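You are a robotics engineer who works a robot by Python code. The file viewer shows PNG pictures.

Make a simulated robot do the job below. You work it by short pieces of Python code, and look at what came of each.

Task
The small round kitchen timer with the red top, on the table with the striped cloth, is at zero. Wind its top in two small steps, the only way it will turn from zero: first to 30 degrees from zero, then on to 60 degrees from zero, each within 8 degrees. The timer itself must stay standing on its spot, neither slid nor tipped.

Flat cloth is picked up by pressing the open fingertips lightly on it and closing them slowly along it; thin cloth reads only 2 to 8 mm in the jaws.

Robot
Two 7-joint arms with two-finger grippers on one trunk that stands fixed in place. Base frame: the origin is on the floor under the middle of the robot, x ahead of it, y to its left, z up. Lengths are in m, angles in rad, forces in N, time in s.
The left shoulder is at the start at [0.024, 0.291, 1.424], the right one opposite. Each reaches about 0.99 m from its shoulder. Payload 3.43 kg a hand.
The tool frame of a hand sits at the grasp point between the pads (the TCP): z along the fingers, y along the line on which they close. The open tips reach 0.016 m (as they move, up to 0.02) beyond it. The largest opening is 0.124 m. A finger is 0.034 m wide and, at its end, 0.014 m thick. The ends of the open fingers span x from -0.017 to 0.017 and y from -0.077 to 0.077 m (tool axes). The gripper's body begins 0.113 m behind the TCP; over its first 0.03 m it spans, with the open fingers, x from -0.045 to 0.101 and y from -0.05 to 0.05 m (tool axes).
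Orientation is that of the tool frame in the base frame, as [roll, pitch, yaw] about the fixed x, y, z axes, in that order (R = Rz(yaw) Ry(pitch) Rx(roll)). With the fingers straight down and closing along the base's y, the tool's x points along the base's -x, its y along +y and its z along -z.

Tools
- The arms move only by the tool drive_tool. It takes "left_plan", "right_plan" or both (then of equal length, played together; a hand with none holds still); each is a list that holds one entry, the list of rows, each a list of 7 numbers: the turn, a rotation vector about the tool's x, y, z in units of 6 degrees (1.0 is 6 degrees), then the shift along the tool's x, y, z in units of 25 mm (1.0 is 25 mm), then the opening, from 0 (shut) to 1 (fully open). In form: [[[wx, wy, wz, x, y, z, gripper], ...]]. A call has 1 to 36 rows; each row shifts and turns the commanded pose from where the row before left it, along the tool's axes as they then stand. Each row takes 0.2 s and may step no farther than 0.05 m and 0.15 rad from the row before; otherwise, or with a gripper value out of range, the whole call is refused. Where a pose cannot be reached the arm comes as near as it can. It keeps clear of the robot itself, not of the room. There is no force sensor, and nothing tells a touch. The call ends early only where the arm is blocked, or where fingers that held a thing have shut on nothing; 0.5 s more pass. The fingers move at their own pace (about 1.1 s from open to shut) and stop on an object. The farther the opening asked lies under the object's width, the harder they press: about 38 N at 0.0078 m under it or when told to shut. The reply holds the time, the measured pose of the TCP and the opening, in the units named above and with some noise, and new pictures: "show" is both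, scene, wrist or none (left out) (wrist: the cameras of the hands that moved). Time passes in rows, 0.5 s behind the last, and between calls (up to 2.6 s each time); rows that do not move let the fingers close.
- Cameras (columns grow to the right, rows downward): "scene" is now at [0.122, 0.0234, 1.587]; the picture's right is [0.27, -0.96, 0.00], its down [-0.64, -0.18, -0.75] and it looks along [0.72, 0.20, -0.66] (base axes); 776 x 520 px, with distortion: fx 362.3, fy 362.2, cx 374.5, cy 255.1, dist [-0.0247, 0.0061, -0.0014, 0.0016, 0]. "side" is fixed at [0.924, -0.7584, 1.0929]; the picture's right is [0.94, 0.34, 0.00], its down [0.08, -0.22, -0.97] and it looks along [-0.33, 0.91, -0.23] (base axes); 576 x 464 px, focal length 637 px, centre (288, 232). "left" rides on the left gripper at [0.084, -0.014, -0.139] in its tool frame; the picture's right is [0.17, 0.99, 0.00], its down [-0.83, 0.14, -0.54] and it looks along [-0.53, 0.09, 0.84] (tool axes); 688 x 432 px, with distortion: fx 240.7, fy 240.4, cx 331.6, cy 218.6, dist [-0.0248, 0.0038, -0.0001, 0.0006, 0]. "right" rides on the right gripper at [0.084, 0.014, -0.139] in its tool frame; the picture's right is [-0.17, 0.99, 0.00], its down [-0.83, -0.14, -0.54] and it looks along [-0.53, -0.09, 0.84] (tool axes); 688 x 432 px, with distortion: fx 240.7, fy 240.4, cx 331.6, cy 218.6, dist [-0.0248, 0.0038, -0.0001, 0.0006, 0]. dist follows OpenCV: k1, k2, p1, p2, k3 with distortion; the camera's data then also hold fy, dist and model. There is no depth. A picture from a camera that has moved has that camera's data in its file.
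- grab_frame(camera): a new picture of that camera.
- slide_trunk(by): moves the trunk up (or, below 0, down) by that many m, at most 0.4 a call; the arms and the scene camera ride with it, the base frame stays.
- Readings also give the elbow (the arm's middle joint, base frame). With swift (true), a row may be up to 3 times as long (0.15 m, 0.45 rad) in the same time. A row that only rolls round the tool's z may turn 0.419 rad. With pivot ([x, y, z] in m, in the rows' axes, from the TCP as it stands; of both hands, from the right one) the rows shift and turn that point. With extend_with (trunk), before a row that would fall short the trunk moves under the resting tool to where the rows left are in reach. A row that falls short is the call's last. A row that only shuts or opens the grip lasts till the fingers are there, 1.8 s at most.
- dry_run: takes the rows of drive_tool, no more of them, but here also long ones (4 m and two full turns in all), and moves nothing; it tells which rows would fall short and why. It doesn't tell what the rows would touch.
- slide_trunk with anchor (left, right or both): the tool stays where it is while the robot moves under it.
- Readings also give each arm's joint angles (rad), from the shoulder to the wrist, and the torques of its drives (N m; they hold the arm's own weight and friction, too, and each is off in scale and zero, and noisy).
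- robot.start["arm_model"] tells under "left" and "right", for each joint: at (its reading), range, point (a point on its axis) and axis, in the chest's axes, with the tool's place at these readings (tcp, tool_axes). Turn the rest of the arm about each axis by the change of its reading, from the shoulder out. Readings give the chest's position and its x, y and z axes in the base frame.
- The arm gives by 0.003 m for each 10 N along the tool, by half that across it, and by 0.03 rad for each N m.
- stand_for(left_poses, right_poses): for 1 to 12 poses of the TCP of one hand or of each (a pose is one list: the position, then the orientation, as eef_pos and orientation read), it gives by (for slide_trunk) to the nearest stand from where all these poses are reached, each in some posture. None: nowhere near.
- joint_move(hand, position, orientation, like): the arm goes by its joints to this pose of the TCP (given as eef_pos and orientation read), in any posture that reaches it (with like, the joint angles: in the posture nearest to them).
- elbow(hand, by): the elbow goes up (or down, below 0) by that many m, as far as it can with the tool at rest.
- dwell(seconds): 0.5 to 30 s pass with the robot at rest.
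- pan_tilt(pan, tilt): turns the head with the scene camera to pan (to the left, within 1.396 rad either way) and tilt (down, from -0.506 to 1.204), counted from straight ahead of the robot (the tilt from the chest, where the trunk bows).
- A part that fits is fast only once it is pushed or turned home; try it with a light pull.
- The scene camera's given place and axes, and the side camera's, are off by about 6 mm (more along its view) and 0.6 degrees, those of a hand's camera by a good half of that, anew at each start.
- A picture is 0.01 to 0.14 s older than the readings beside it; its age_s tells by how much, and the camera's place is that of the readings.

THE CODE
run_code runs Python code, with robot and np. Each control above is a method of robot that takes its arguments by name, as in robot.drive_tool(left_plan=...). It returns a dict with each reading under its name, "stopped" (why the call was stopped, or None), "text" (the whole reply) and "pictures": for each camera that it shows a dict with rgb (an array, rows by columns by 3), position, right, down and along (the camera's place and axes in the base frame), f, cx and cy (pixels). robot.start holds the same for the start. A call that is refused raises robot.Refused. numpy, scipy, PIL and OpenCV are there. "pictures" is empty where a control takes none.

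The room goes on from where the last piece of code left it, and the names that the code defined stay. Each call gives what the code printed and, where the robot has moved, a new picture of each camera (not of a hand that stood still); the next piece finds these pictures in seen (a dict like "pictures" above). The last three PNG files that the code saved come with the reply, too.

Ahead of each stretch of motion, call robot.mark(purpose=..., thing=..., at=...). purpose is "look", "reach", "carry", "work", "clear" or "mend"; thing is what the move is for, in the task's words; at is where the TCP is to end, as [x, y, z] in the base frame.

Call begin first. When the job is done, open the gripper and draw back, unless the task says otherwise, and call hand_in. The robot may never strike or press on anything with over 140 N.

Request:
begin()

```text
The code runs in /workdir/runs/start0.
time_s: 0.0
left_eef_pos: [0.6401, 0.3053, 0.9817]
left_orientation: [3.14, 0.0, 3.14]
left_width: 0.1241
left_joint angles: [0.895, 0.014, 0.026, 1.201, -0.017, -1.888, -0.012]
left_joint torques: [25.99, -0.42, 1.55, 8.68, -0.48, -0.13, 0.19]
left_elbow: [0.2931, 0.2989, 1.1464]
right_eef_pos: [0.6275, -0.3323, 1.0122]
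right_orientation: [3.141, 0.001, 3.14]
right_width: 0.1237
right_joint angles: [1.833, 0.457, -2.042, 1.105, -1.187, 0.239, 2.255]
right_joint torques: [31.39, -1.59, 7.93, -1.51, 0.04, -0.11, -0.09]
right_elbow: [0.3812, -0.4343, 1.4283]
trunk travel left (down, up): [-0.568, 0.023]
chest position: [0.0045, 0.0004, 1.428]
chest axes: [[0.9784, 0.0, -0.2067], [0.0, 1.0, 0.0], [0.2067, 0.0, 0.9784]]
head pan, tilt: [0.269, 0.728]
at 0 s; pictures: scene, right, left, side
```

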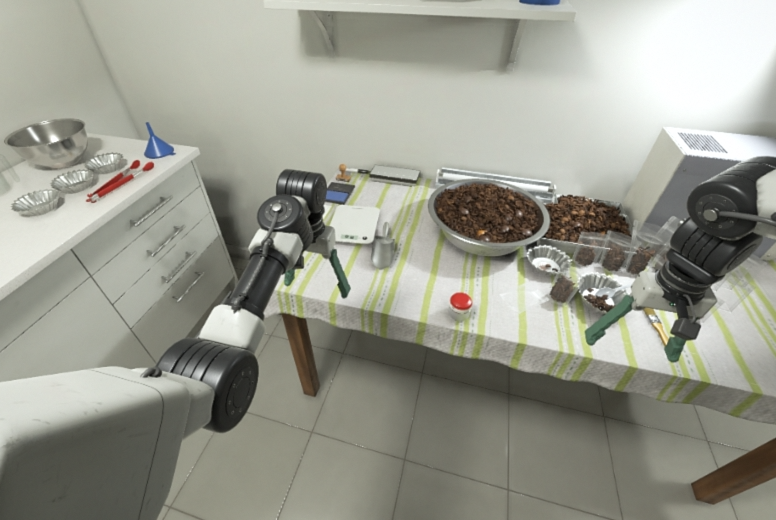

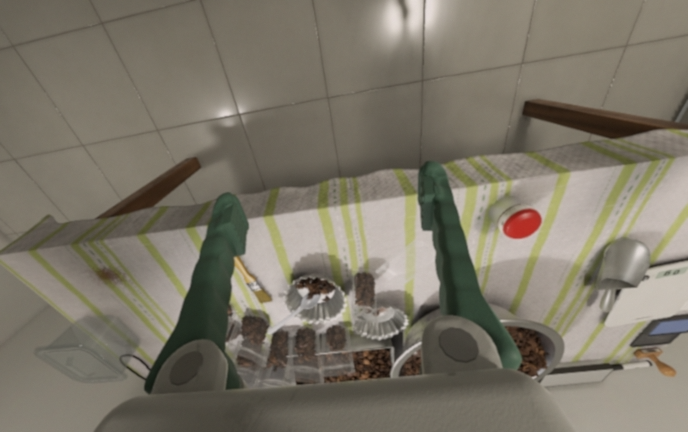

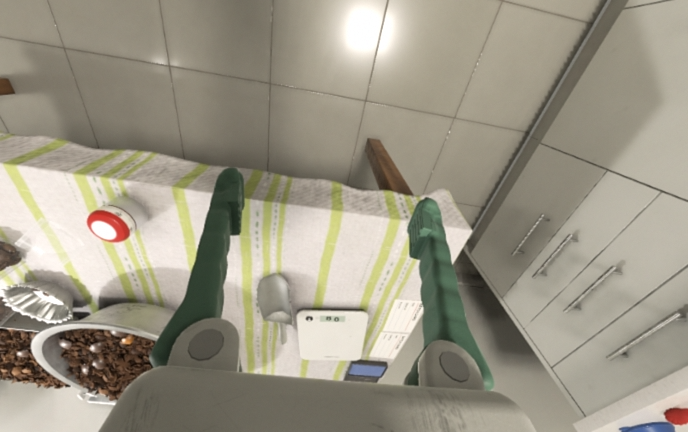

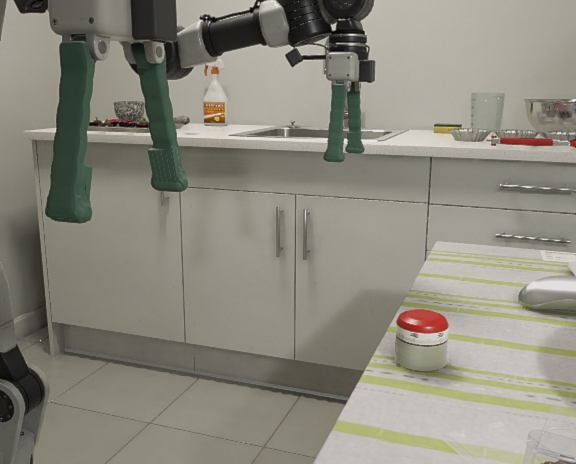

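```python
import cv2
from PIL import Image
print(robot.start.keys())
P=robot.start['pictures']
for k,p in P.items():
    print(k,{a:b for a,b in p.items() if a!='rgb'})
def crop(p,c,r,s,name):
    im=p['rgb'][max(0,c[1]-r):c[1]+r,max(0,c[0]-r):c[0]+r]
    im=cv2.resize(im,None,fx=s,fy=s,interpolation=cv2.INTER_CUBIC)
    if name: Image.fromarray(im).save(name)
    return im
crop(P['side'],(422,340),45,10,'a.png')
Image.fromarray(np.hstack([crop(P['scene'],(461,305),35,8,None),crop(P['left'],(112,222),35,8,None),crop(P['right'],(518,220),35,8,None)])).save('b.png')
print(robot.start['arm_model'])
```

```text
dict_keys(['stopped', 'text', 'time_s', 'left_eef_pos', 'left_orientation', 'left_width', 'left_joint angles', 'left_joint torques', 'left_elbow', 'right_eef_pos', 'right_orientation', 'right_width', 'right_joint angles', 'right_joint torques', 'right_elbow', 'trunk travel left (down, up)', 'chest position', 'chest axes', 'head pan, tilt', 'pictures', 'arm_model'])
scene {'position': array([0.122 , 0.0234, 1.587 ]), 'right': array([ 0.2658, -0.964 ,  0.    ]), 'down': array([-0.6409, -0.1767, -0.747 ]), 'along': array([ 0.7201,  0.1986, -0.6648]), 'f': 362.3, 'cx': 374.5, 'cy': 255.1, 'fy': 362.2, 'dist': array([-0.0247,  0.0061, -0.0014,  0.0016,  0.    ]), 'model': 'radial', 'age_s': 0.107}
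right {'position': array([ 0.5444, -0.3179,  1.1535]), 'right': array([0.1648, 0.9863, 0.0018]), 'down': array([ 0.8308, -0.1397,  0.5387]), 'along': array([ 0.5315, -0.0872, -0.8425]), 'f': 240.7, 'cx': 331.6, 'cy': 218.6, 'fy': 240.4, 'dist': array([-0.0248,  0.0038, -0.0001,  0.0006,  0.    ]), 'model': 'radial', 'age_s': 0.112}
left {'position': array([0.5563, 0.2925, 1.121 ]), 'right': array([-0.1655,  0.9862, -0.0015]), 'down': array([0.8305, 0.1402, 0.539 ]), 'along': array([ 0.5319,  0.088 , -0.8422]), 'f': 240.7, 'cx': 331.6, 'cy': 218.6, 'fy': 240.4, 'dist': array([-0.0248,  0.0038, -0.0001,  0.0006,  0.    ]), 'model': 'radial', 'age_s': 0.097}
side {'position': array([ 0.924 , -0.7584,  1.0929]), 'right': array([0.9392, 0.3432, 0.    ]), 'down': array([ 0.0794, -0.2172, -0.9729]), 'along': array([-0.3339,  0.9138, -0.2312]), 'f': 637.4, 'cx': 288.0, 'cy': 232.0, 'age_s': 0.103}
{'left': {'at': [0.89483, 0.01414, 0.02618, 1.20114, -0.01815, -1.88792, -0.01187], 'range': [[-1.15192, 2.96706], [-0.40143, 2.56563], [-2.56563, 2.56563], [0.03491, 2.51327], [-1.46608, 1.46608], [-2.00713, 2.00713], [-3.00197, 3.00197]], 'point': [[0.02, 0.216, 0.0], [0.02, 0.291, 0.0], [0.11, 0.2926, -0.0722], [0.3402, 0.2972, -0.2157], [0.5941, 0.3054, -0.1056], [0.6635, 0.3063, -0.0653], [0.6749, 0.3063, -0.1192]], 'axis': [[0.0, -1.0, 0.0], [0.6256, 0.0, 0.7801], [-0.78, -0.0141, 0.6256], [0.0273, -0.9996, 0.0115], [-0.5015, -0.0037, 0.8651], [0.0117, -0.9999, 0.0025], [-0.2067, 0.0, 0.9784]], 'slides': [False, False, False, False, False, False, False], 'tcp': [0.7141, 0.3063, -0.3051], 'tool_axes': [[-0.9784, 0.0, -0.2067], [0.0, 1.0, 0.0], [0.2067, 0.0, -0.9784]]}, 'right': {'at': [1.8326, 0.45658, -2.04221, 1.10497, -1.18613, 0.23981, 2.25479], 'range': [[-1.15192, 2.96706],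 [-0.40143, 2.56563], [-2.56563, 2.56563], [0.03491, 2.51327], [-1.46608, 1.46608], [-2.00713, 2.00713], [-3.00197, 3.00197]], 'point': [[0.02, -0.2161, 0.0], [0.02, -0.291, 0.0], [0.1201, -0.3419, 0.0268], [0.3696, -0.4349, 0.0786], [0.6164, -0.3172, 0.036], [0.6443, -0.3319, -0.0378], [0.6556, -0.3319, -0.0916]], 'axis': [[0.0, -1.0, 0.0], [0.2589, 0.0, -0.9659], [0.867, -0.4409, 0.2324], [-0.0373, 0.4076, 0.9124], [0.5513, -0.7531, 0.359], [0.7586, 0.6316, 0.1601], [0.2065, 0.0001, -0.9785]], 'slides': [False, False, False, False, False, False, False], 'tcp': [0.6949, -0.3319, -0.2775], 'tool_axes': [[-0.9785, 0.0004, -0.2065], [0.0003, 1.0, 0.0002], [0.2065, 0.0001, -0.9785]]}}
at 0 s; pictures: a.png, b.png
```

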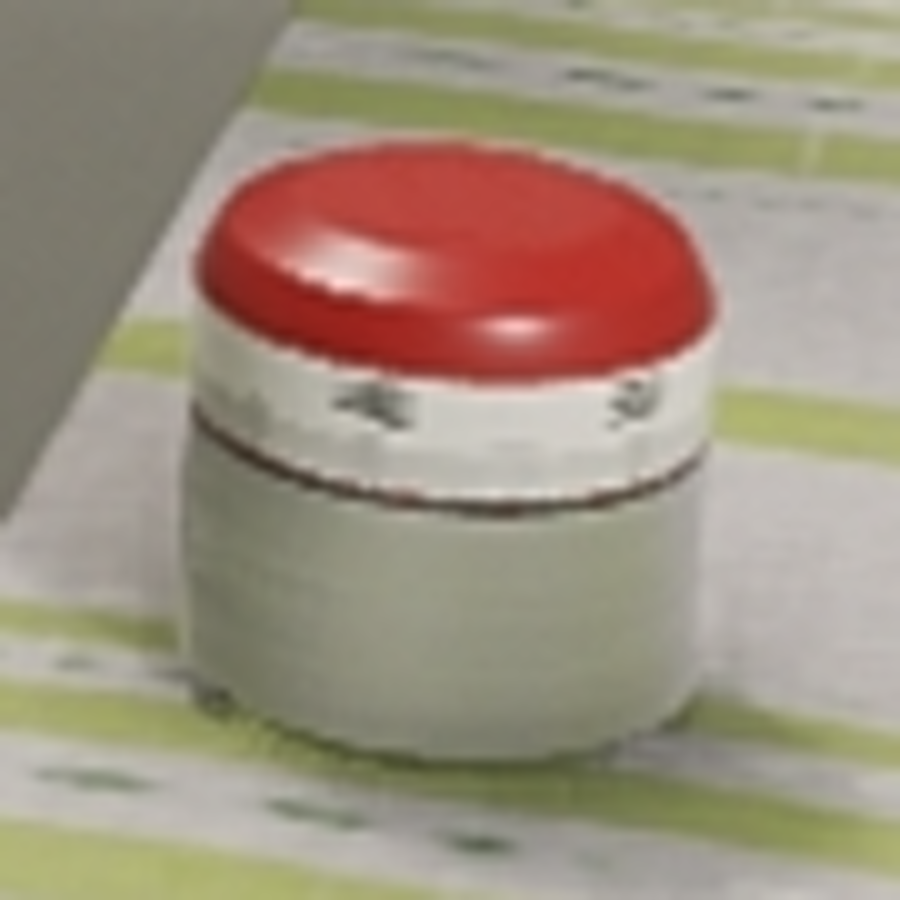

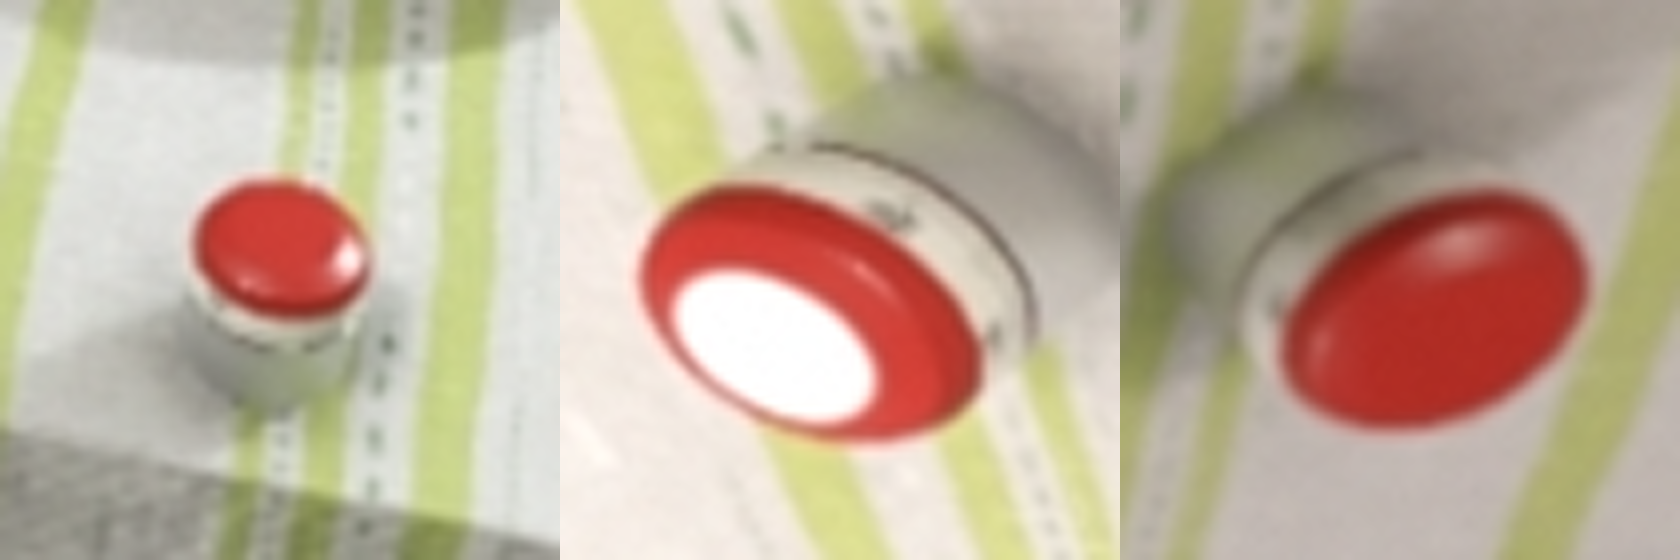

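```python
from scipy.spatial.transform import Rotation as Rot
from scipy.optimize import least_squares
def KD(p):
    K=np.array([[p['f'],0,p['cx']],[0,p.get('fy',p['f']),p['cy']],[0,0,1.]])
    return K,np.array(p.get('dist',np.zeros(5)),float)
def ray(p,uv):
    K,D=KD(p)
    x,y=cv2.undistortPoints(np.array([[uv]],float),K,D)[0,0]
    d=x*p['right']+y*p['down']+p['along']
    return d/np.linalg.norm(d)
def proj(p,X):
    K,D=KD(p)
    X=np.atleast_2d(X)-p['position']
    C=np.stack([X@p['right'],X@p['down'],X@p['along']],1)
    return cv2.projectPoints(C,np.zeros(3),np.zeros(3),K,D)[0][:,0]
def tri(obs):
    A=np.zeros((3,3));b=np.zeros(3)
    for p,uv in obs:
        d=ray(p,uv);M=np.eye(3)-np.outer(d,d);A+=M;b+=M@p['position']
    X=np.linalg.solve(A,b)
    return X,[ (proj(p,X)[0]-uv).round(1) for p,uv in obs]
def onz(p,uv,z):
    d=ray(p,uv);return p['position']+d*(z-p['position'][2])/d[2]
def redmask(p,c,r=40):
    im=p['rgb'].astype(int)
    m=((im[...,0]-im[...,1])>45)&((im[...,0]-im[...,2])>45)
    w=np.zeros_like(m);w[max(0,c[1]-r):c[1]+r,max(0,c[0]-r):c[0]+r]=1
    m=(m&w).astype(np.uint8)
    cs,_=cv2.findContours(m,cv2.RETR_EXTERNAL,cv2.CHAIN_APPROX_NONE)
    cn=max(cs,key=cv2.contourArea)
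    return cn
C={'side':(422,322),'scene':(461,301),'left':(108,225),'right':(521,223)}
obs=[]
for k in C:
    cn=redmask(P[k],C[k]);e=cv2.fitEllipse(cv2.convexHull(cn));print(k,e)
    obs.append((P[k],np.array(e[0])))
X,res=tri(obs);print(X,res)
print(tri(obs[2:]))
for k in C: 
    p=P[k];print(k,(X-p['position'])@p['along']/p['f'])
```

```text
side ((422.396240234375, 321.0940246582031), (24.17953109741211, 52.24109649658203), 95.50325012207031)
scene ((460.6518859863281, 300.7052917480469), (17.562273025512695, 22.00577163696289), 105.19526672363281)
left ((107.62205505371094, 226.09727478027344), (28.594663619995117, 45.760799407958984), 114.84771728515625)
right ((522.0923461914062, 223.84652709960938), (27.101993560791016, 41.01356506347656), 64.33589935302734)
[ 0.82917608 -0.02865459  0.81245399] [array([0.4, 0.1]), array([-1.1,  2.4]), array([-2.,  2.]), array([0. , 1.9])]
(array([ 0.82727949, -0.02726442,  0.80941276]), [array([-0. ,  0.1]), array([-0. , -0.1])])
side 0.0011975873615087485
scene 0.002798282188197765
left 0.0015651791761168933
right 0.0017177712689805346
at 0 s; pictures: none, as the robot has not moved
```

```python
def avg(cam,n=8):
    ps=[robot.grab_frame(camera=cam)['pictures'][cam] for _ in range(n)]
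    p=dict(ps[-1]);p['f32']=np.mean([q['rgb'].astype(np.float32) for q in ps],0);p['rgb']=p['f32'].round().astype(np.uint8)
    for k in ['position','right','down','along']: p[k]=np.mean([q[k] for q in ps],0)
    return p
r=robot.grab_frame(camera='side');print(r['text'])
A0={k:avg(k,6) for k in ['side','scene','left','right']}
def enh(im,lo=1,hi=99):
    a,b=np.percentile(im,[lo,hi]);return np.clip((im.astype(float)-a)/(b-a)*255,0,255).astype(np.uint8)
def crop2(p,c,r,s):
    im=p.get('f32',p['rgb'].astype(np.float32))[max(0,c[1]-r):c[1]+r,max(0,c[0]-r):c[0]+r]
    return enh(cv2.resize(im,None,fx=s,fy=s,interpolation=cv2.INTER_LANCZOS4))
Image.fromarray(np.hstack([crop2(A0['side'],(422,340),35,8),crop2(A0['left'],(118,222),35,8),crop2(A0['right'],(518,220),35,8)])).save('a.png')
crop(A0['side'],(120,130),115,4,'b.png')
def ori(az): # fingers down, tool x toward azimuth az (deg)
    return [np.pi,0,np.radians(az)]
T=np.array([0.828,-0.028,0.811])
for h in ['left','right']:
    for a0 in [210,180,120,90,50,0,-60]:
        poses=[list(T)+ori(a0-d) for d in (0,30,60)]+[list(T+[0,0,0.08])+ori(a0)]
        try: print(h,a0,robot.stand_for(**{h+'_poses':poses})['text'])
        except Exception as e: print(h,a0,e)
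```

```text
taken
left 210 by: None
left 180 by: None
left 120 by: None
left 90 by: None
left 50 by: None
left 0 by: None
left -60 by: None
right 210 by: None
right 180 by: None
right 120 by: None
right 90 by: None
right 50 by: None
right 0 by: None
right -60 by: None
at 0 s; pictures: scene, side, a.png, b.png
```

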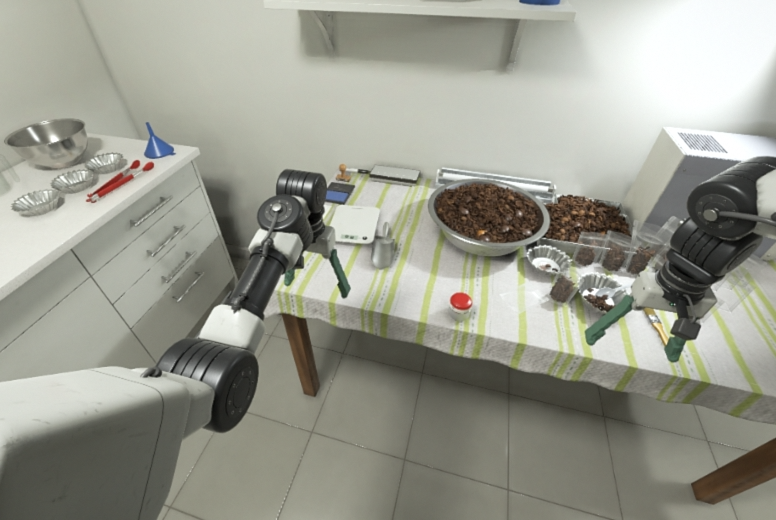

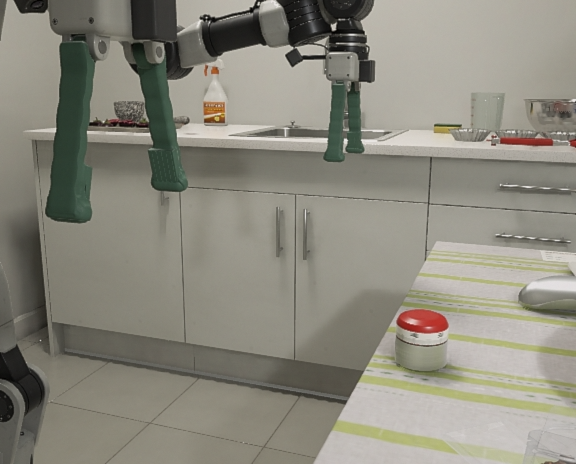

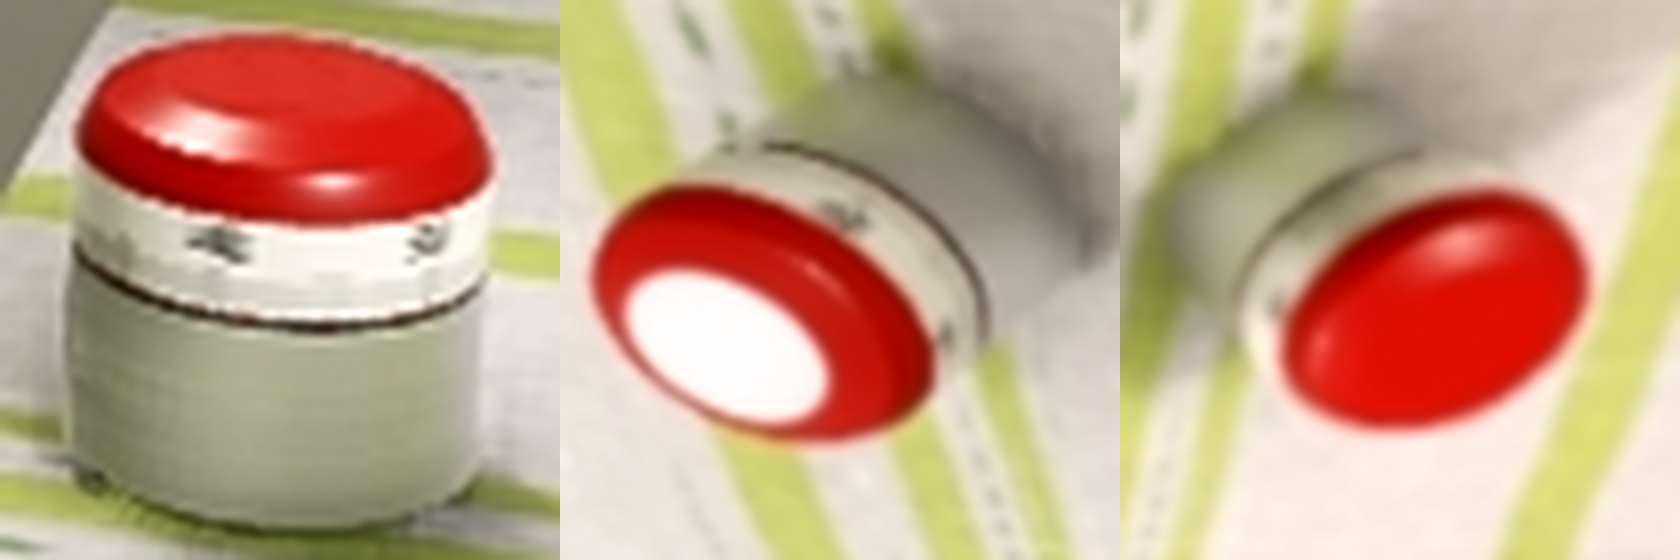

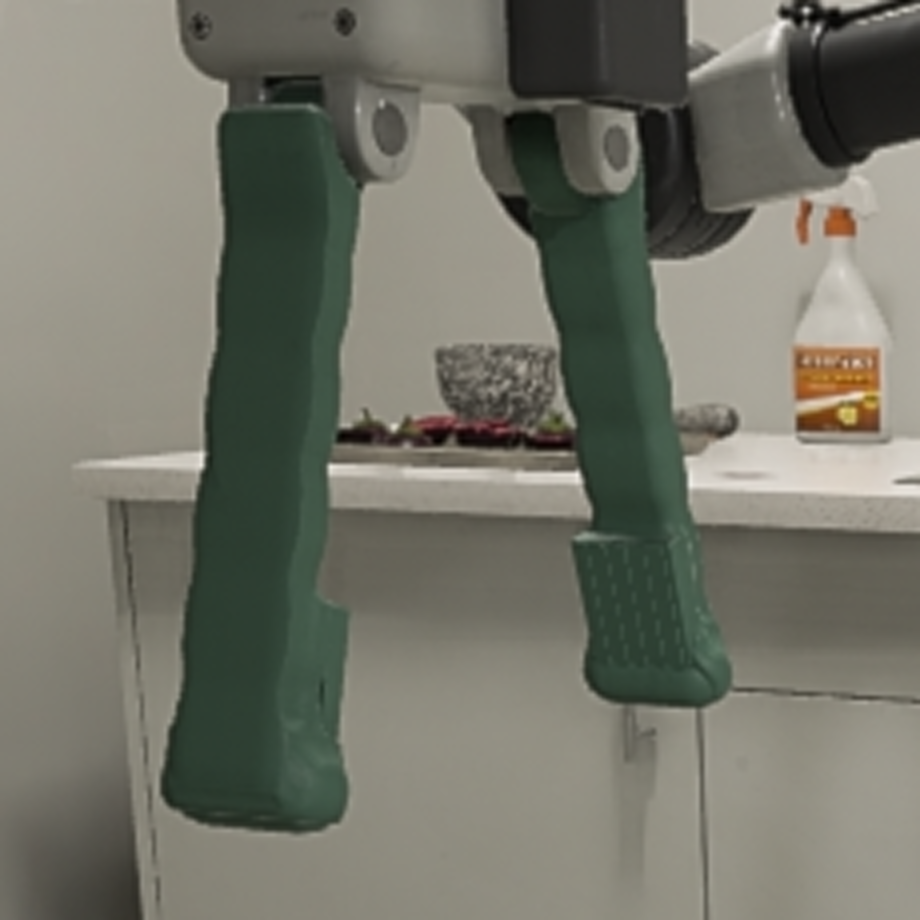

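```python
def Rtool(head,lean,flip=False):
    # fingers point toward azimuth head, leaning 'lean' deg from straight down; unflipped: tool x toward robot/below
    R=Rot.from_euler('z',head,degrees=True)*Rot.from_euler('y',-lean,degrees=True)*Rot.from_euler('xyz',[np.pi,0,np.pi])
    if flip: R=R*Rot.from_euler('z',np.pi)
    return R
print(Rtool(0,30).as_matrix().round(2))
import time
t0=time.time()
for h,hd in [('right',18),('left',-22)]:
    for lean in [10,20,30,35,40,45,50,60,75]:
        out=[]
        for flip in [False,True]:
            poses=[list(T)+list(Rtool(hd+d,lean,flip).as_euler('xyz')) for d in (30,0,-30)]
            out.append(robot.stand_for(**{h+'_poses':poses})['text'])
        print(h,lean,out)
print(time.time()-t0)
```

```text
[[-0.87  0.    0.5 ]
 [ 0.    1.    0.  ]
 [-0.5   0.   -0.87]]
right 10 ['by: None', 'by: None']
right 20 ['by: -0.3', 'by: -0.3']
right 30 ['by: -0.5', 'by: -0.5']
right 35 ['by: -0.5', 'by: -0.5']
right 40 ['by: -0.5', 'by: -0.5']
right 45 ['by: -0.4', 'by: -0.4']
right 50 ['by: -0.4', 'by: -0.4']
right 60 ['by: -0.4', 'by: -0.4']
right 75 ['by: -0.4', 'by: -0.4']
left 10 ['by: None', 'by: None']
left 20 ['by: None', 'by: None']
left 30 ['by: -0.3', 'by: -0.3']
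left 35 ['by: -0.4', 'by: -0.4']
left 40 ['by: -0.4', 'by: -0.5']
left 45 ['by: -0.5', 'by: -0.5']
left 50 ['by: -0.5', 'by: -0.5']
left 60 ['by: -0.4', 'by: -0.4']
left 75 ['by: -0.4', 'by: -0.4']
5.684118032455444
at 0 s; pictures: scene, side
```

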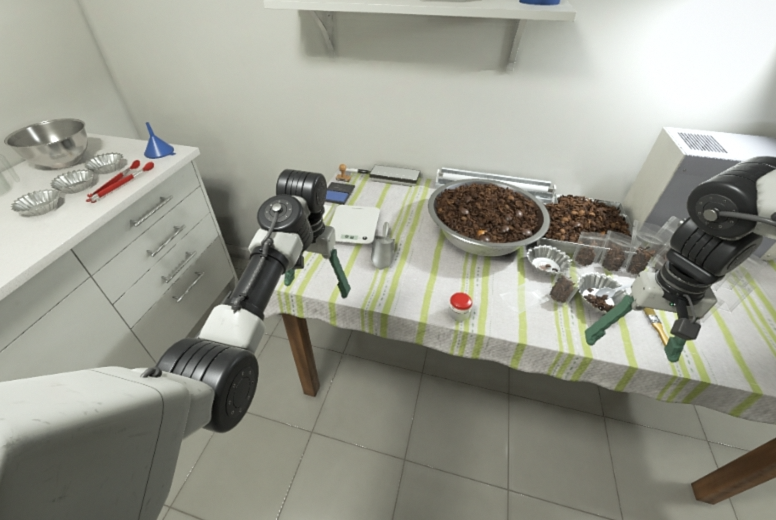

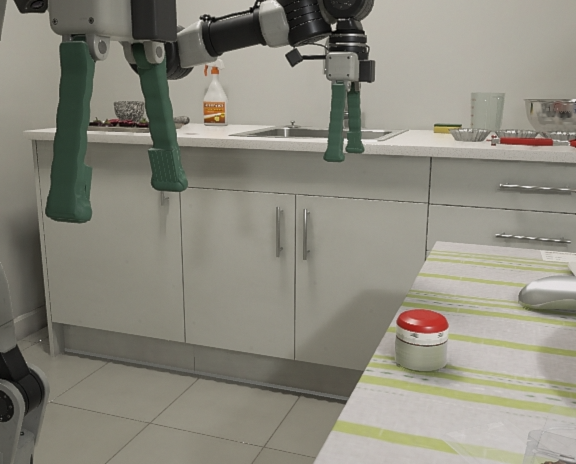

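```python
# reach envelope (no motion)
for z in [0.6,0.7,0.81,0.9,1.0,1.15]:
    lo,hi=0.6,1.0;by=None
    for i in range(7):
        m=(lo+hi)/2
        t=robot.stand_for(right_poses=[[m,-0.291,z]+ori(180)])
        if t['by'] is None: hi=m
        else: lo=m;by=t['by']
    print(z,round(lo,3),by)
for lean in [12,14,16,18,22,25,27]:
    print(lean,[robot.stand_for(right_poses=[list(T)+list(Rtool(hd+d,lean).as_euler('xyz')) for d in (30,0,-30)])['by'] for hd in (10,20,30)])
# circles
def circ(c,r,z,a=np.linspace(0,2*np.pi,181)):
    return np.stack([c[0]+r*np.cos(a),c[1]+r*np.sin(a),np.full_like(a,z)],1)
def overlay(p,c,rr,s,curves,pts=None):
    im=crop2(p,c,rr,s).copy()
    for cu,col in curves:
        uv=(proj(p,cu)-[max(0,c[0]-rr),max(0,c[1]-rr)]+0.5)*s-0.5
        for q in uv[::2]: cv2.circle(im,tuple(np.round(q).astype(int).tolist()),1,col,-1)
    return im
ps=A0['side']
c0=np.array([0.828,-0.028]);dv=(ps['position'][:2]-c0);dv/=np.linalg.norm(dv)
for nm,(u,v) in dict(bottom=(445,763),seam=(452,508),band=(455,381)).items():
    uv=np.array([377+u/10-0.5,295+v/10-0.5]);d=ray(ps,uv)
    t=((c0+0.031*dv-ps['position'][:2])@dv)/(d[:2]@dv);print(nm,ps['position']+t*d)
for uv in [(290,293),(450,327),(600,361),(760,395)]: print(onz(A0['scene'],uv,0.757).round(3))
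print('bowl',onz(A0['scene'],(480,243),0.84).round(3),'scoop',onz(A0['scene'],(382,266),0.77).round(3),'bag',onz(A0['scene'],(505,297),0.76).round(3))
```

```text
0.6 0.869 -0.5
0.7 0.847 -0.5
0.81 0.816 -0.4
0.9 0.791 -0.2
1.0 0.8 -0.3
1.15 0.772 -0.1
12 [None, None, None]
14 [None, None, None]
16 [None, None, None]
18 [None, -0.3, None]
22 [-0.3, -0.3, -0.5]
25 [-0.4, -0.5, -0.5]
27 [-0.4, -0.5, -0.5]
bottom [ 0.8339941  -0.05847878  0.76233709]
seam [ 0.83328265 -0.05857229  0.79430265]
band [ 0.83287918 -0.05862532  0.80998753]
[0.782 0.476 0.757]
[ 0.783 -0.015  0.757]
[ 0.775 -0.406  0.757]
[ 0.774 -0.768  0.757]
bowl [ 1.078 -0.066  0.84 ] scoop [0.962 0.229 0.77 ] bag [ 0.938 -0.163  0.76 ]
at 0 s; pictures: scene, side
```

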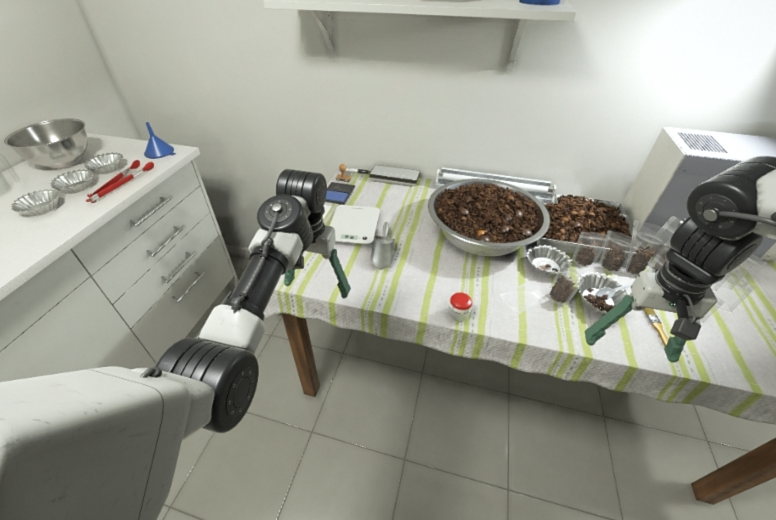

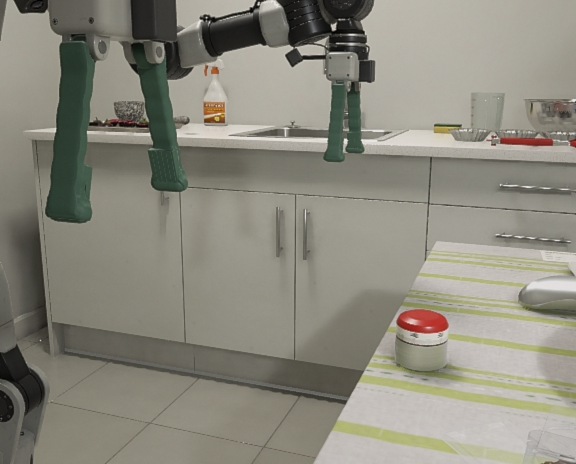

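```python
A0['side']=avg('side',24)
def unwrap(p,c,r,z0,z1,a0,a1,s=8):
    na=int(np.radians(a1-a0)*r*1000*s);nz=int((z1-z0)*1000*s)
    aa,zz=np.meshgrid(np.radians(np.linspace(a0,a1,na)),np.linspace(z1,z0,nz))
    X=np.stack([c[0]+r*np.cos(aa),c[1]+r*np.sin(aa),zz],-1).reshape(-1,3)
    uv=proj(p,X).reshape(nz,na,2).astype(np.float32)
    return cv2.remap(p.get('f32',p['rgb'].astype(np.float32)),uv[...,0],uv[...,1],cv2.INTER_CUBIC)
U=[]
for (p0,uv),k in zip(obs,C):
    p=A0[k];c=onz(p,uv,0.8125) if k!='side' else np.array([0.8285,-0.0286,0.8125])
    az=np.degrees(np.arctan2(*(p['position']-c)[[1,0]]));print(k,az,c)
    U.append(enh(unwrap(p,c,0.031,0.76,0.815,az-85,az+85,7)))
w=min(u.shape[1] for u in U);U=[u[:,:w] for u in U]
Image.fromarray(np.vstack([np.hstack(U[:2]),np.hstack(U[2:])])).save('a.png')
g=A0['side']['f32'].mean(2);hp=g-cv2.GaussianBlur(g,(0,0),1.5)
Image.fromarray(np.clip(128+25*cv2.resize(hp[305:375,387:457],None,fx=12,fy=12,interpolation=cv2.INTER_CUBIC),0,255).astype(np.uint8)).save('b.png')
```

```text
side -82.54476339750416 [ 0.8285 -0.0286  0.8125]
scene 175.6752077942439 [ 0.83877801 -0.03080673  0.8125    ]
left 130.2674437919293 [ 0.82440676 -0.02400504  0.8125    ]
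right -134.23600394487923 [ 0.8249252  -0.02979206  0.8125    ]
at 0 s; pictures: a.png, b.png
```

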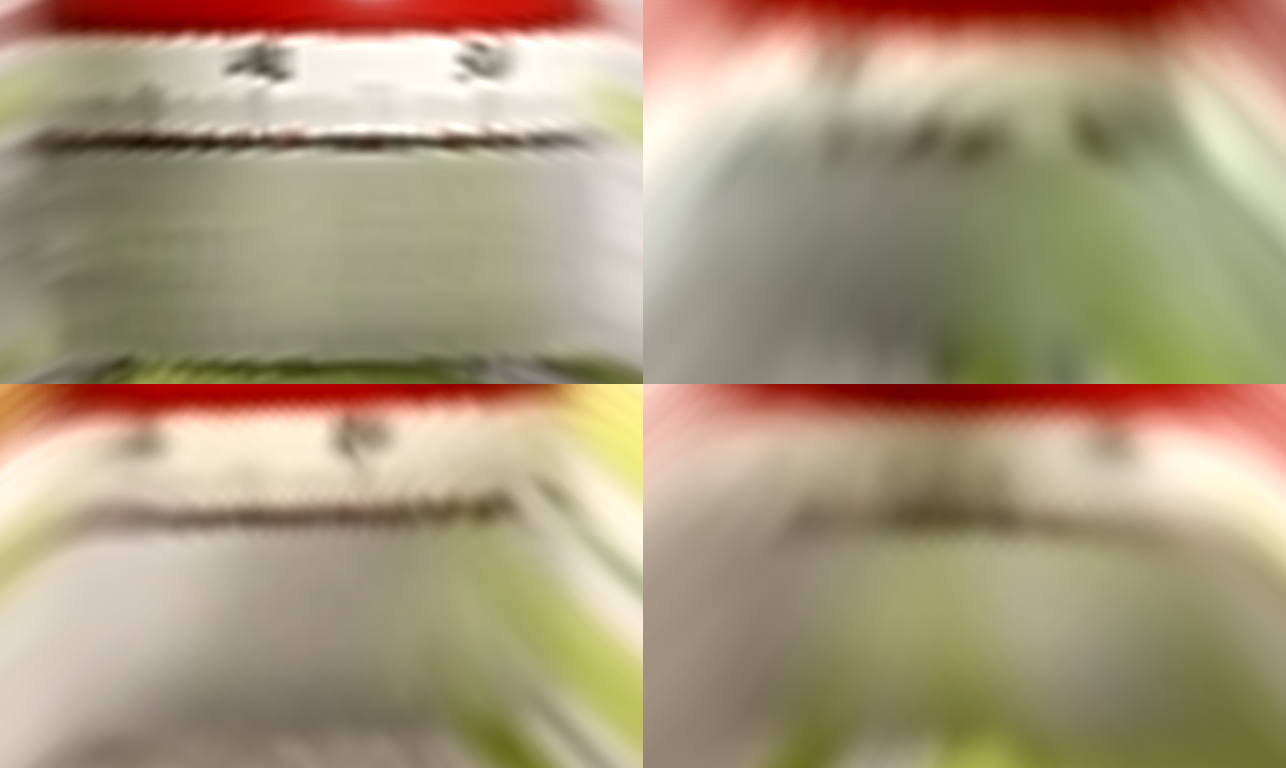

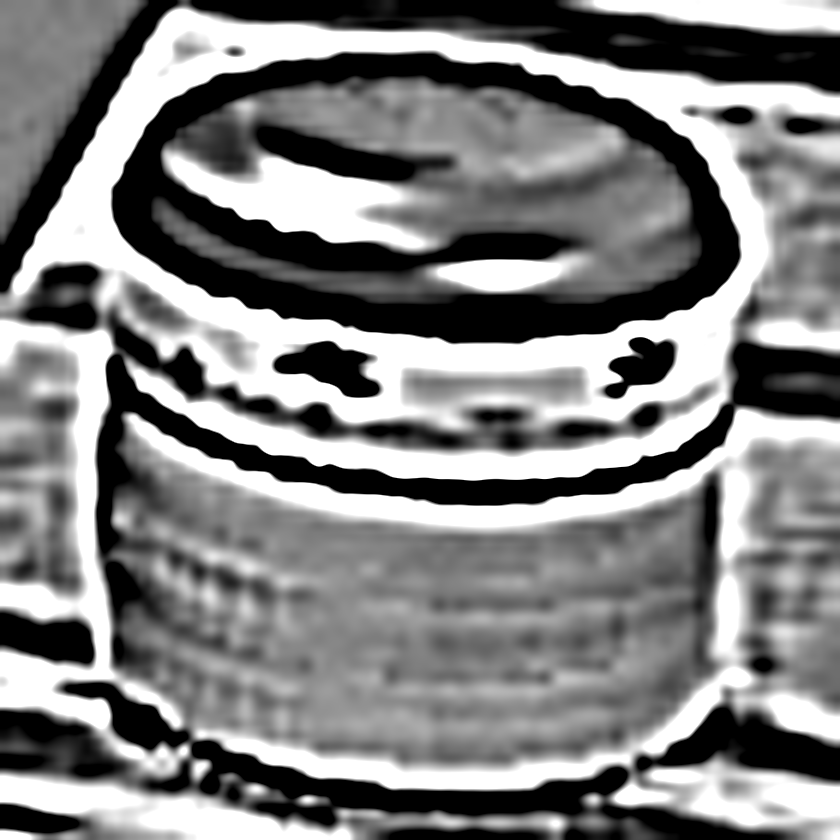

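```python
robot.mark(purpose='reach',thing='kitchen timer with the red top',at=[0.828,-0.028,0.818])
r=robot.slide_trunk(by=-0.4,anchor='right');print(r['text'])
```

```text
time_s: 1.6
left_eef_pos: [0.6226, 0.3069, 0.8845]
left_orientation: [-3.14, -0.072, -3.141]
left_width: 0.1241
left_joint angles: [0.93, 0.014, 0.026, 1.293, -0.009, -1.934, -0.021]
left_joint torques: [24.26, -0.29, 2.56, 9.33, -0.36, -0.13, 0.27]
left_elbow: [0.2896, 0.295, 1.0608]
left hand out of reach, approached as far as the arm can: row 1 (row 1: the arm would meet the robot's body; short by 0.347 m and 0.0 rad)
right_eef_pos: [0.6269, -0.3317, 1.0132]
right_orientation: [3.141, 0.002, 3.14]
right_width: 0.1237
right_joint angles: [2.079, 0.569, -1.955, 1.337, -1.3, 0.188, 2.342]
right_joint torques: [29.94, -2.21, 9.06, -2.17, 0.02, 0.01, -0.07]
right_elbow: [0.3945, -0.4733, 1.4042]
trunk travel left (down, up): [-0.515, 0.076]
chest position: [0.0384, 0.0009, 1.3736]
chest axes: [[0.9351, 0.0, -0.3544], [0.0, 1.0, -0.0001], [0.3544, 0.0, 0.9351]]
head pan, tilt: [0.269, 0.728]
the left hand was carried 0.018 m aside
at 2 s; pictures: scene, left, side
```

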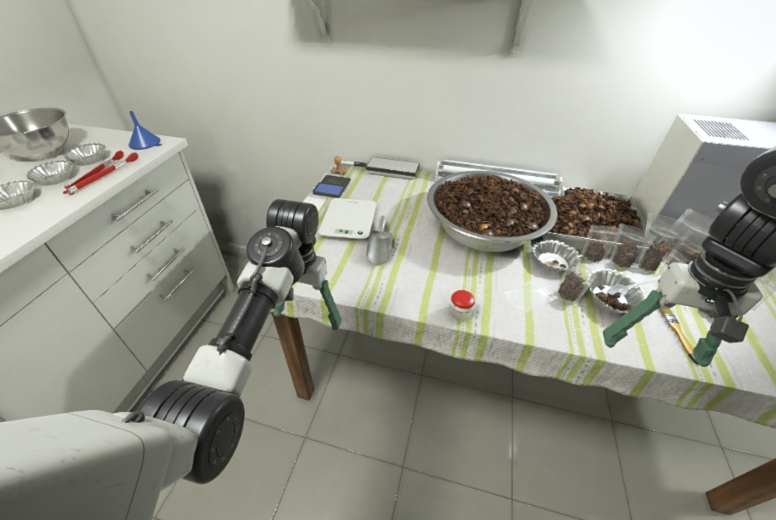

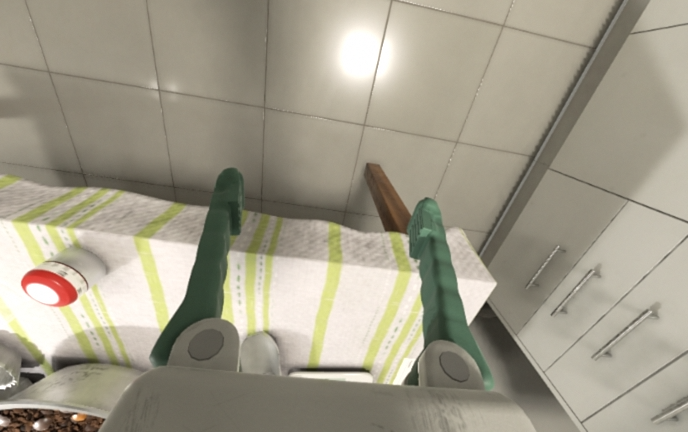

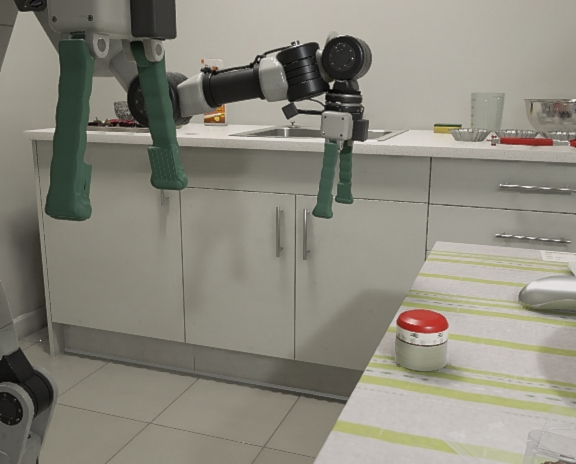

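```python
st=r
AM=robot.start['arm_model']
def fk(h,q,cp,CA):
    m=AM[h];R=np.eye(3);t=np.zeros(3)
    for a,p,q0,qi in zip(m['axis'],m['point'],m['at'],q):
        a=np.array(a)/np.linalg.norm(a);p=np.array(p);Ri=Rot.from_rotvec(a*(qi-q0)).as_matrix()
        t=t+R@(p-Ri@p);R=R@Ri
    CA=np.array(CA).T
    return np.array(cp)+CA@(R@np.array(m['tcp'])+t),CA@R@np.array(m['tool_axes']).T
print(fk('right',st['right_joint angles'],st['chest position'],st['chest axes']))
def ik(h,pos,R,q0,cp,CA):
    rg=np.array(AM[h]['range'])
    def f(q):
        p,Rq=fk(h,q,cp,CA)
        return np.r_[(p-pos)*10,Rot.from_matrix(Rq@R.T).as_rotvec()*3,(q-q0)*0.02]
    s=least_squares(f,np.clip(q0,rg[:,0]+1e-3,rg[:,1]-1e-3),bounds=(rg[:,0],rg[:,1]))
    return s.x,np.linalg.norm(s.fun[:3])/10
G=np.array([0.829,-0.027,0.816])
for by in [-0.15,-0.2,-0.25]:
  for lean in [28,33]:
    q=np.array(st['right_joint angles']);cp=np.array(st['chest position'])+[0,0,by]
    for hd in [48,18,-12]:
        q,e=ik('right',G,Rtool(hd,lean).as_matrix(),q,cp,st['chest axes']);print(by,lean,hd,q.round(2),round(e,4))
for lean in [20,22,24,28,33]:
    print(lean,robot.stand_for(right_poses=[list(G)+list(Rtool(18+d,lean).as_euler('xyz')) for d in (30,0,-30)])['by'])
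L1=avg('left',6)
Image.fromarray(crop2(L1,(62,278),50,9)).save('a.png')
```

```text
(array([ 0.62833506, -0.3312586 ,  1.01438629]), array([[-1.00005561e+00,  1.03475064e-03,  1.89839127e-03],
       [ 1.09953163e-03,  9.99999506e-01, -2.54469969e-04],
       [-1.89882006e-03, -3.18745670e-04, -1.00005608e+00]]))
-0.15 28 48 [ 1.79 -0.21 -2.57  0.23 -0.34  0.76  2.02] 0.0015
-0.15 28 18 [ 1.72 -0.37 -2.48  0.03 -0.69  0.56  2.25] 0.0
-0.15 28 -12 [ 1.81 -0.4  -2.57  0.25 -0.83  0.37  2.86] 0.0152
-0.15 33 48 [ 1.84 -0.09 -2.29  0.46 -0.44  0.52  1.82] 0.0001
-0.15 33 18 [ 1.87 -0.12 -2.16  0.63 -0.66  0.09  2.24] 0.0
-0.15 33 -12 [ 1.66 -0.32 -1.02  0.14 -0.59 -0.81  1.57] 0.0003
-0.2 28 48 [ 1.93 -0.16 -2.44  0.43 -0.46  0.69  1.95] 0.0001
-0.2 28 18 [ 1.97 -0.2  -2.31  0.54 -0.72  0.34  2.33] 0.0
-0.2 28 -12 [ 1.9  -0.4  -2.57  0.3  -0.87  0.43  2.87] 0.0099
-0.2 33 48 [ 1.94 -0.04 -2.18  0.59 -0.55  0.47  1.77] 0.0001
-0.2 33 18 [ 1.95 -0.07 -2.08  0.72 -0.75  0.06  2.22] 0.0
-0.2 33 -12 [ 1.77 -0.33 -1.18  0.13 -0.84 -0.71  1.83] 0.0002
-0.25 28 48 [ 2.03 -0.13 -2.36  0.5  -0.56  0.68  1.9 ] 0.0001
-0.25 28 18 [ 2.05 -0.17 -2.24  0.59 -0.8   0.34  2.3 ] 0.0
-0.25 28 -12 [ 2.   -0.4  -2.57  0.34 -0.91  0.5   2.87] 0.0069
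-0.25 33 48 [ 2.02 -0.01 -2.13  0.66 -0.62  0.47  1.77] 0.0001
-0.25 33 18 [ 2.04 -0.05 -2.04  0.78 -0.82  0.07  2.24] 0.0
-0.25 33 -12 [ 1.86 -0.34 -1.25  0.13 -0.98 -0.64  1.95] 0.0002
20 None
22 -0.3
24 -0.3
28 -0.4
33 -0.5
at 2 s; pictures: scene, side, a.png
```

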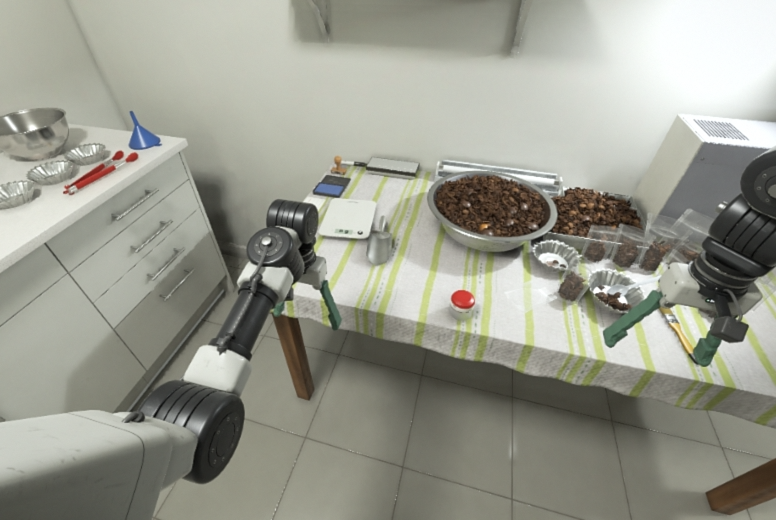

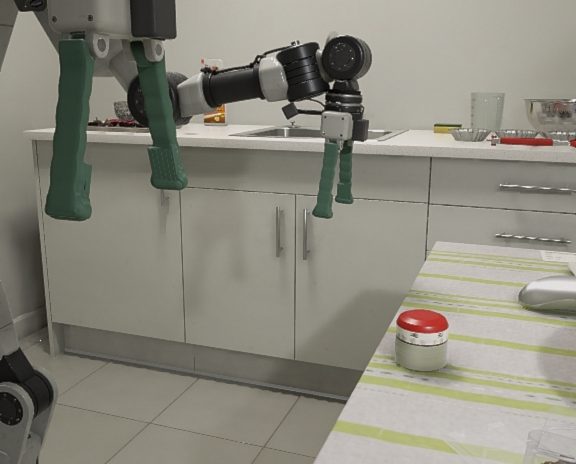

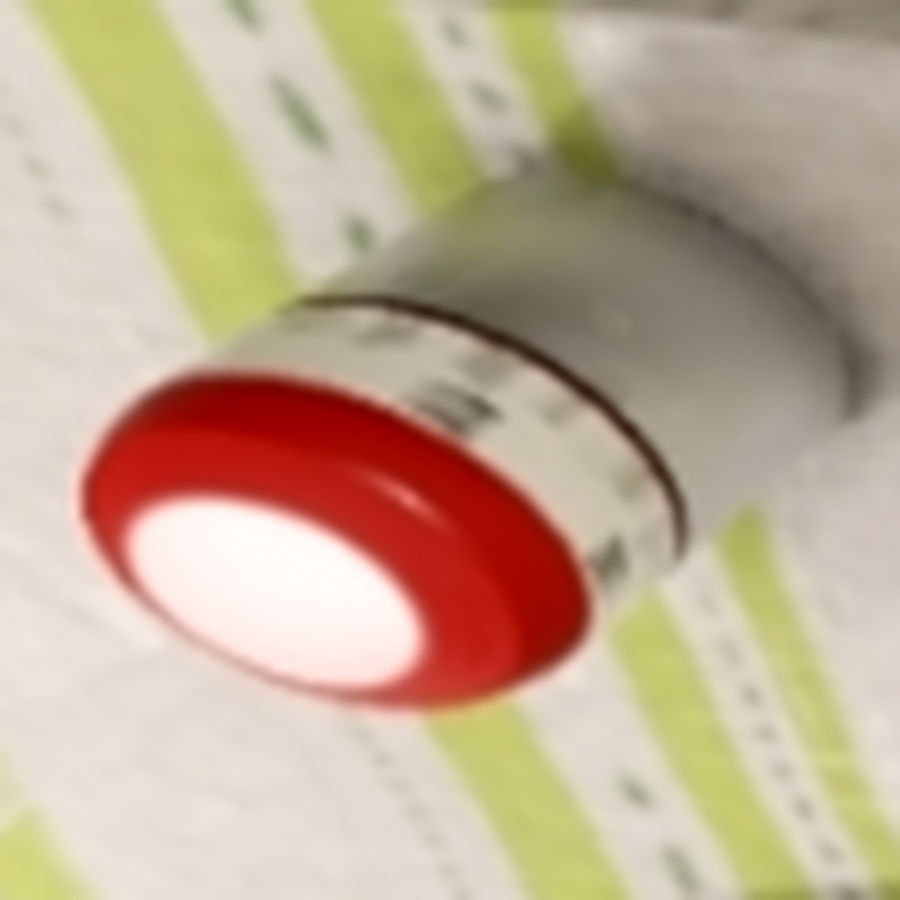

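```python
def pose(s,h): return np.array(s[h+'_eef_pos']),Rot.from_euler('xyz',s[h+'_orientation'])
def rows_of(p0,R0,seq):
    out=[];p,R=p0,R0
    for p1,R1,g in seq:
        out.append(list((R.inv()*R1).as_rotvec()/np.radians(6))+list(R.inv().apply(p1-p)/0.025)+[float(g)])
        p,R=p1,R1
    return [[float(x) for x in r_] for r_ in out]
def ease(n): 
    t=np.arange(1,n+1)/n;return 0.5-0.5*np.cos(np.pi*t)
def line(p0,R0,g0,p1,R1,g1,n,via=None):
    rv=(R1*R0.inv()).as_rotvec();seq=[]
    for s in ease(n):
        p=p0+(p1-p0)*s if via is None else (1-s)**2*p0+2*s*(1-s)*np.array(via)+s*s*p1
        seq.append((p,Rot.from_rotvec(rv*s)*R0,g0+(g1-g0)*s))
    return seq
pR,RR=pose(st,'right')
R1=Rtool(22,28);p1=G-0.11*R1.apply([0,0,1]);print(p1)
seq=line(pR,RR,1,p1,R1,0.8,13)
rows=rows_of(pR,RR,seq)
d=robot.dry_run(right_plan=[rows]);print(d)
```

```text
[ 0.78111849 -0.04634539  0.91312424]
{'stopped': None, 'text': 'every row is in reach', 'every row is in reach': '', 'pictures': {}}
at 2 s; pictures: scene, side
```

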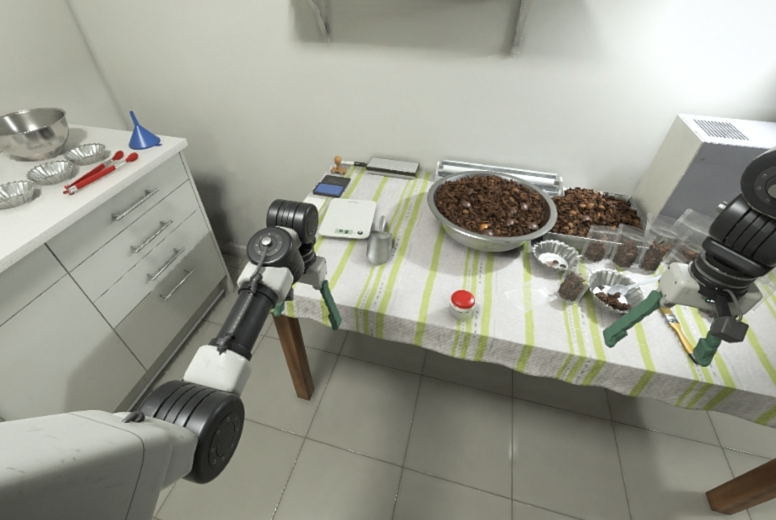

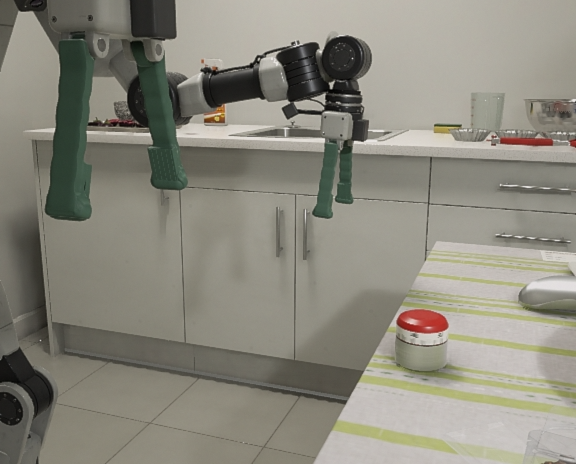

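```python
R1=Rtool(22,30);p1=G-0.09*R1.apply([0,0,1])
seq=line(pR,RR,1,p1,R1,0.8,14);rows=rows_of(pR,RR,seq)
d=robot.dry_run(right_plan=[rows]);print(d['text'])
if 'every row' in d['text']:
    robot.mark(purpose='reach',thing='kitchen timer with the red top',at=p1.tolist())
    st=robot.drive_tool(right_plan=[rows]);print(st['text']);cmdR=(p1,R1)
    print(p1,R1.as_euler('xyz'))
    B1=avg('right',8)
    uv=proj(B1,[0.828,-0.028,0.79])[0].round().astype(int);print(uv)
    Image.fromarray(crop2(B1,uv,55,9)[::-1,::-1]).save('a.png')
```

```text
every row is in reach
time_s: 4.9
left_eef_pos: [0.6227, 0.3067, 0.884]
left_orientation: [-3.14, -0.072, -3.141]
left_width: 0.1241
left_joint angles: [0.932, 0.014, 0.026, 1.295, -0.009, -1.934, -0.021]
left_joint torques: [23.89, -0.51, 2.26, 8.06, -0.46, -0.28, 0.28]
left_elbow: [0.289, 0.2957, 1.0571]
right_eef_pos: [0.7876, -0.0443, 0.8932]
right_orientation: [3.139, 0.519, -2.759]
right_width: 0.099
right_joint angles: [1.763, -0.016, -2.035, 0.745, -0.661, -0.035, 2.077]
right_joint torques: [33.19, -1.47, 6.91, -1.92, 1.17, -0.43, 0.1]
right_elbow: [0.4327, -0.2552, 1.2855]
right joints allow a turn about the tool's z of: [3.316, -5.411]
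trunk travel left (down, up): [-0.515, 0.076]
chest position: [0.0388, 0.0006, 1.3731]
chest axes: [[0.9346, 0.0001, -0.3556], [0.0, 1.0, 0.0001], [0.3556, -0.0001, 0.9346]]
head pan, tilt: [0.269, 0.728]
[ 0.78727673 -0.0438573   0.89394229] [ 3.14159265  0.52359878 -2.75762022]
[328 147]
at 5 s; pictures: scene, right, side, a.png
```

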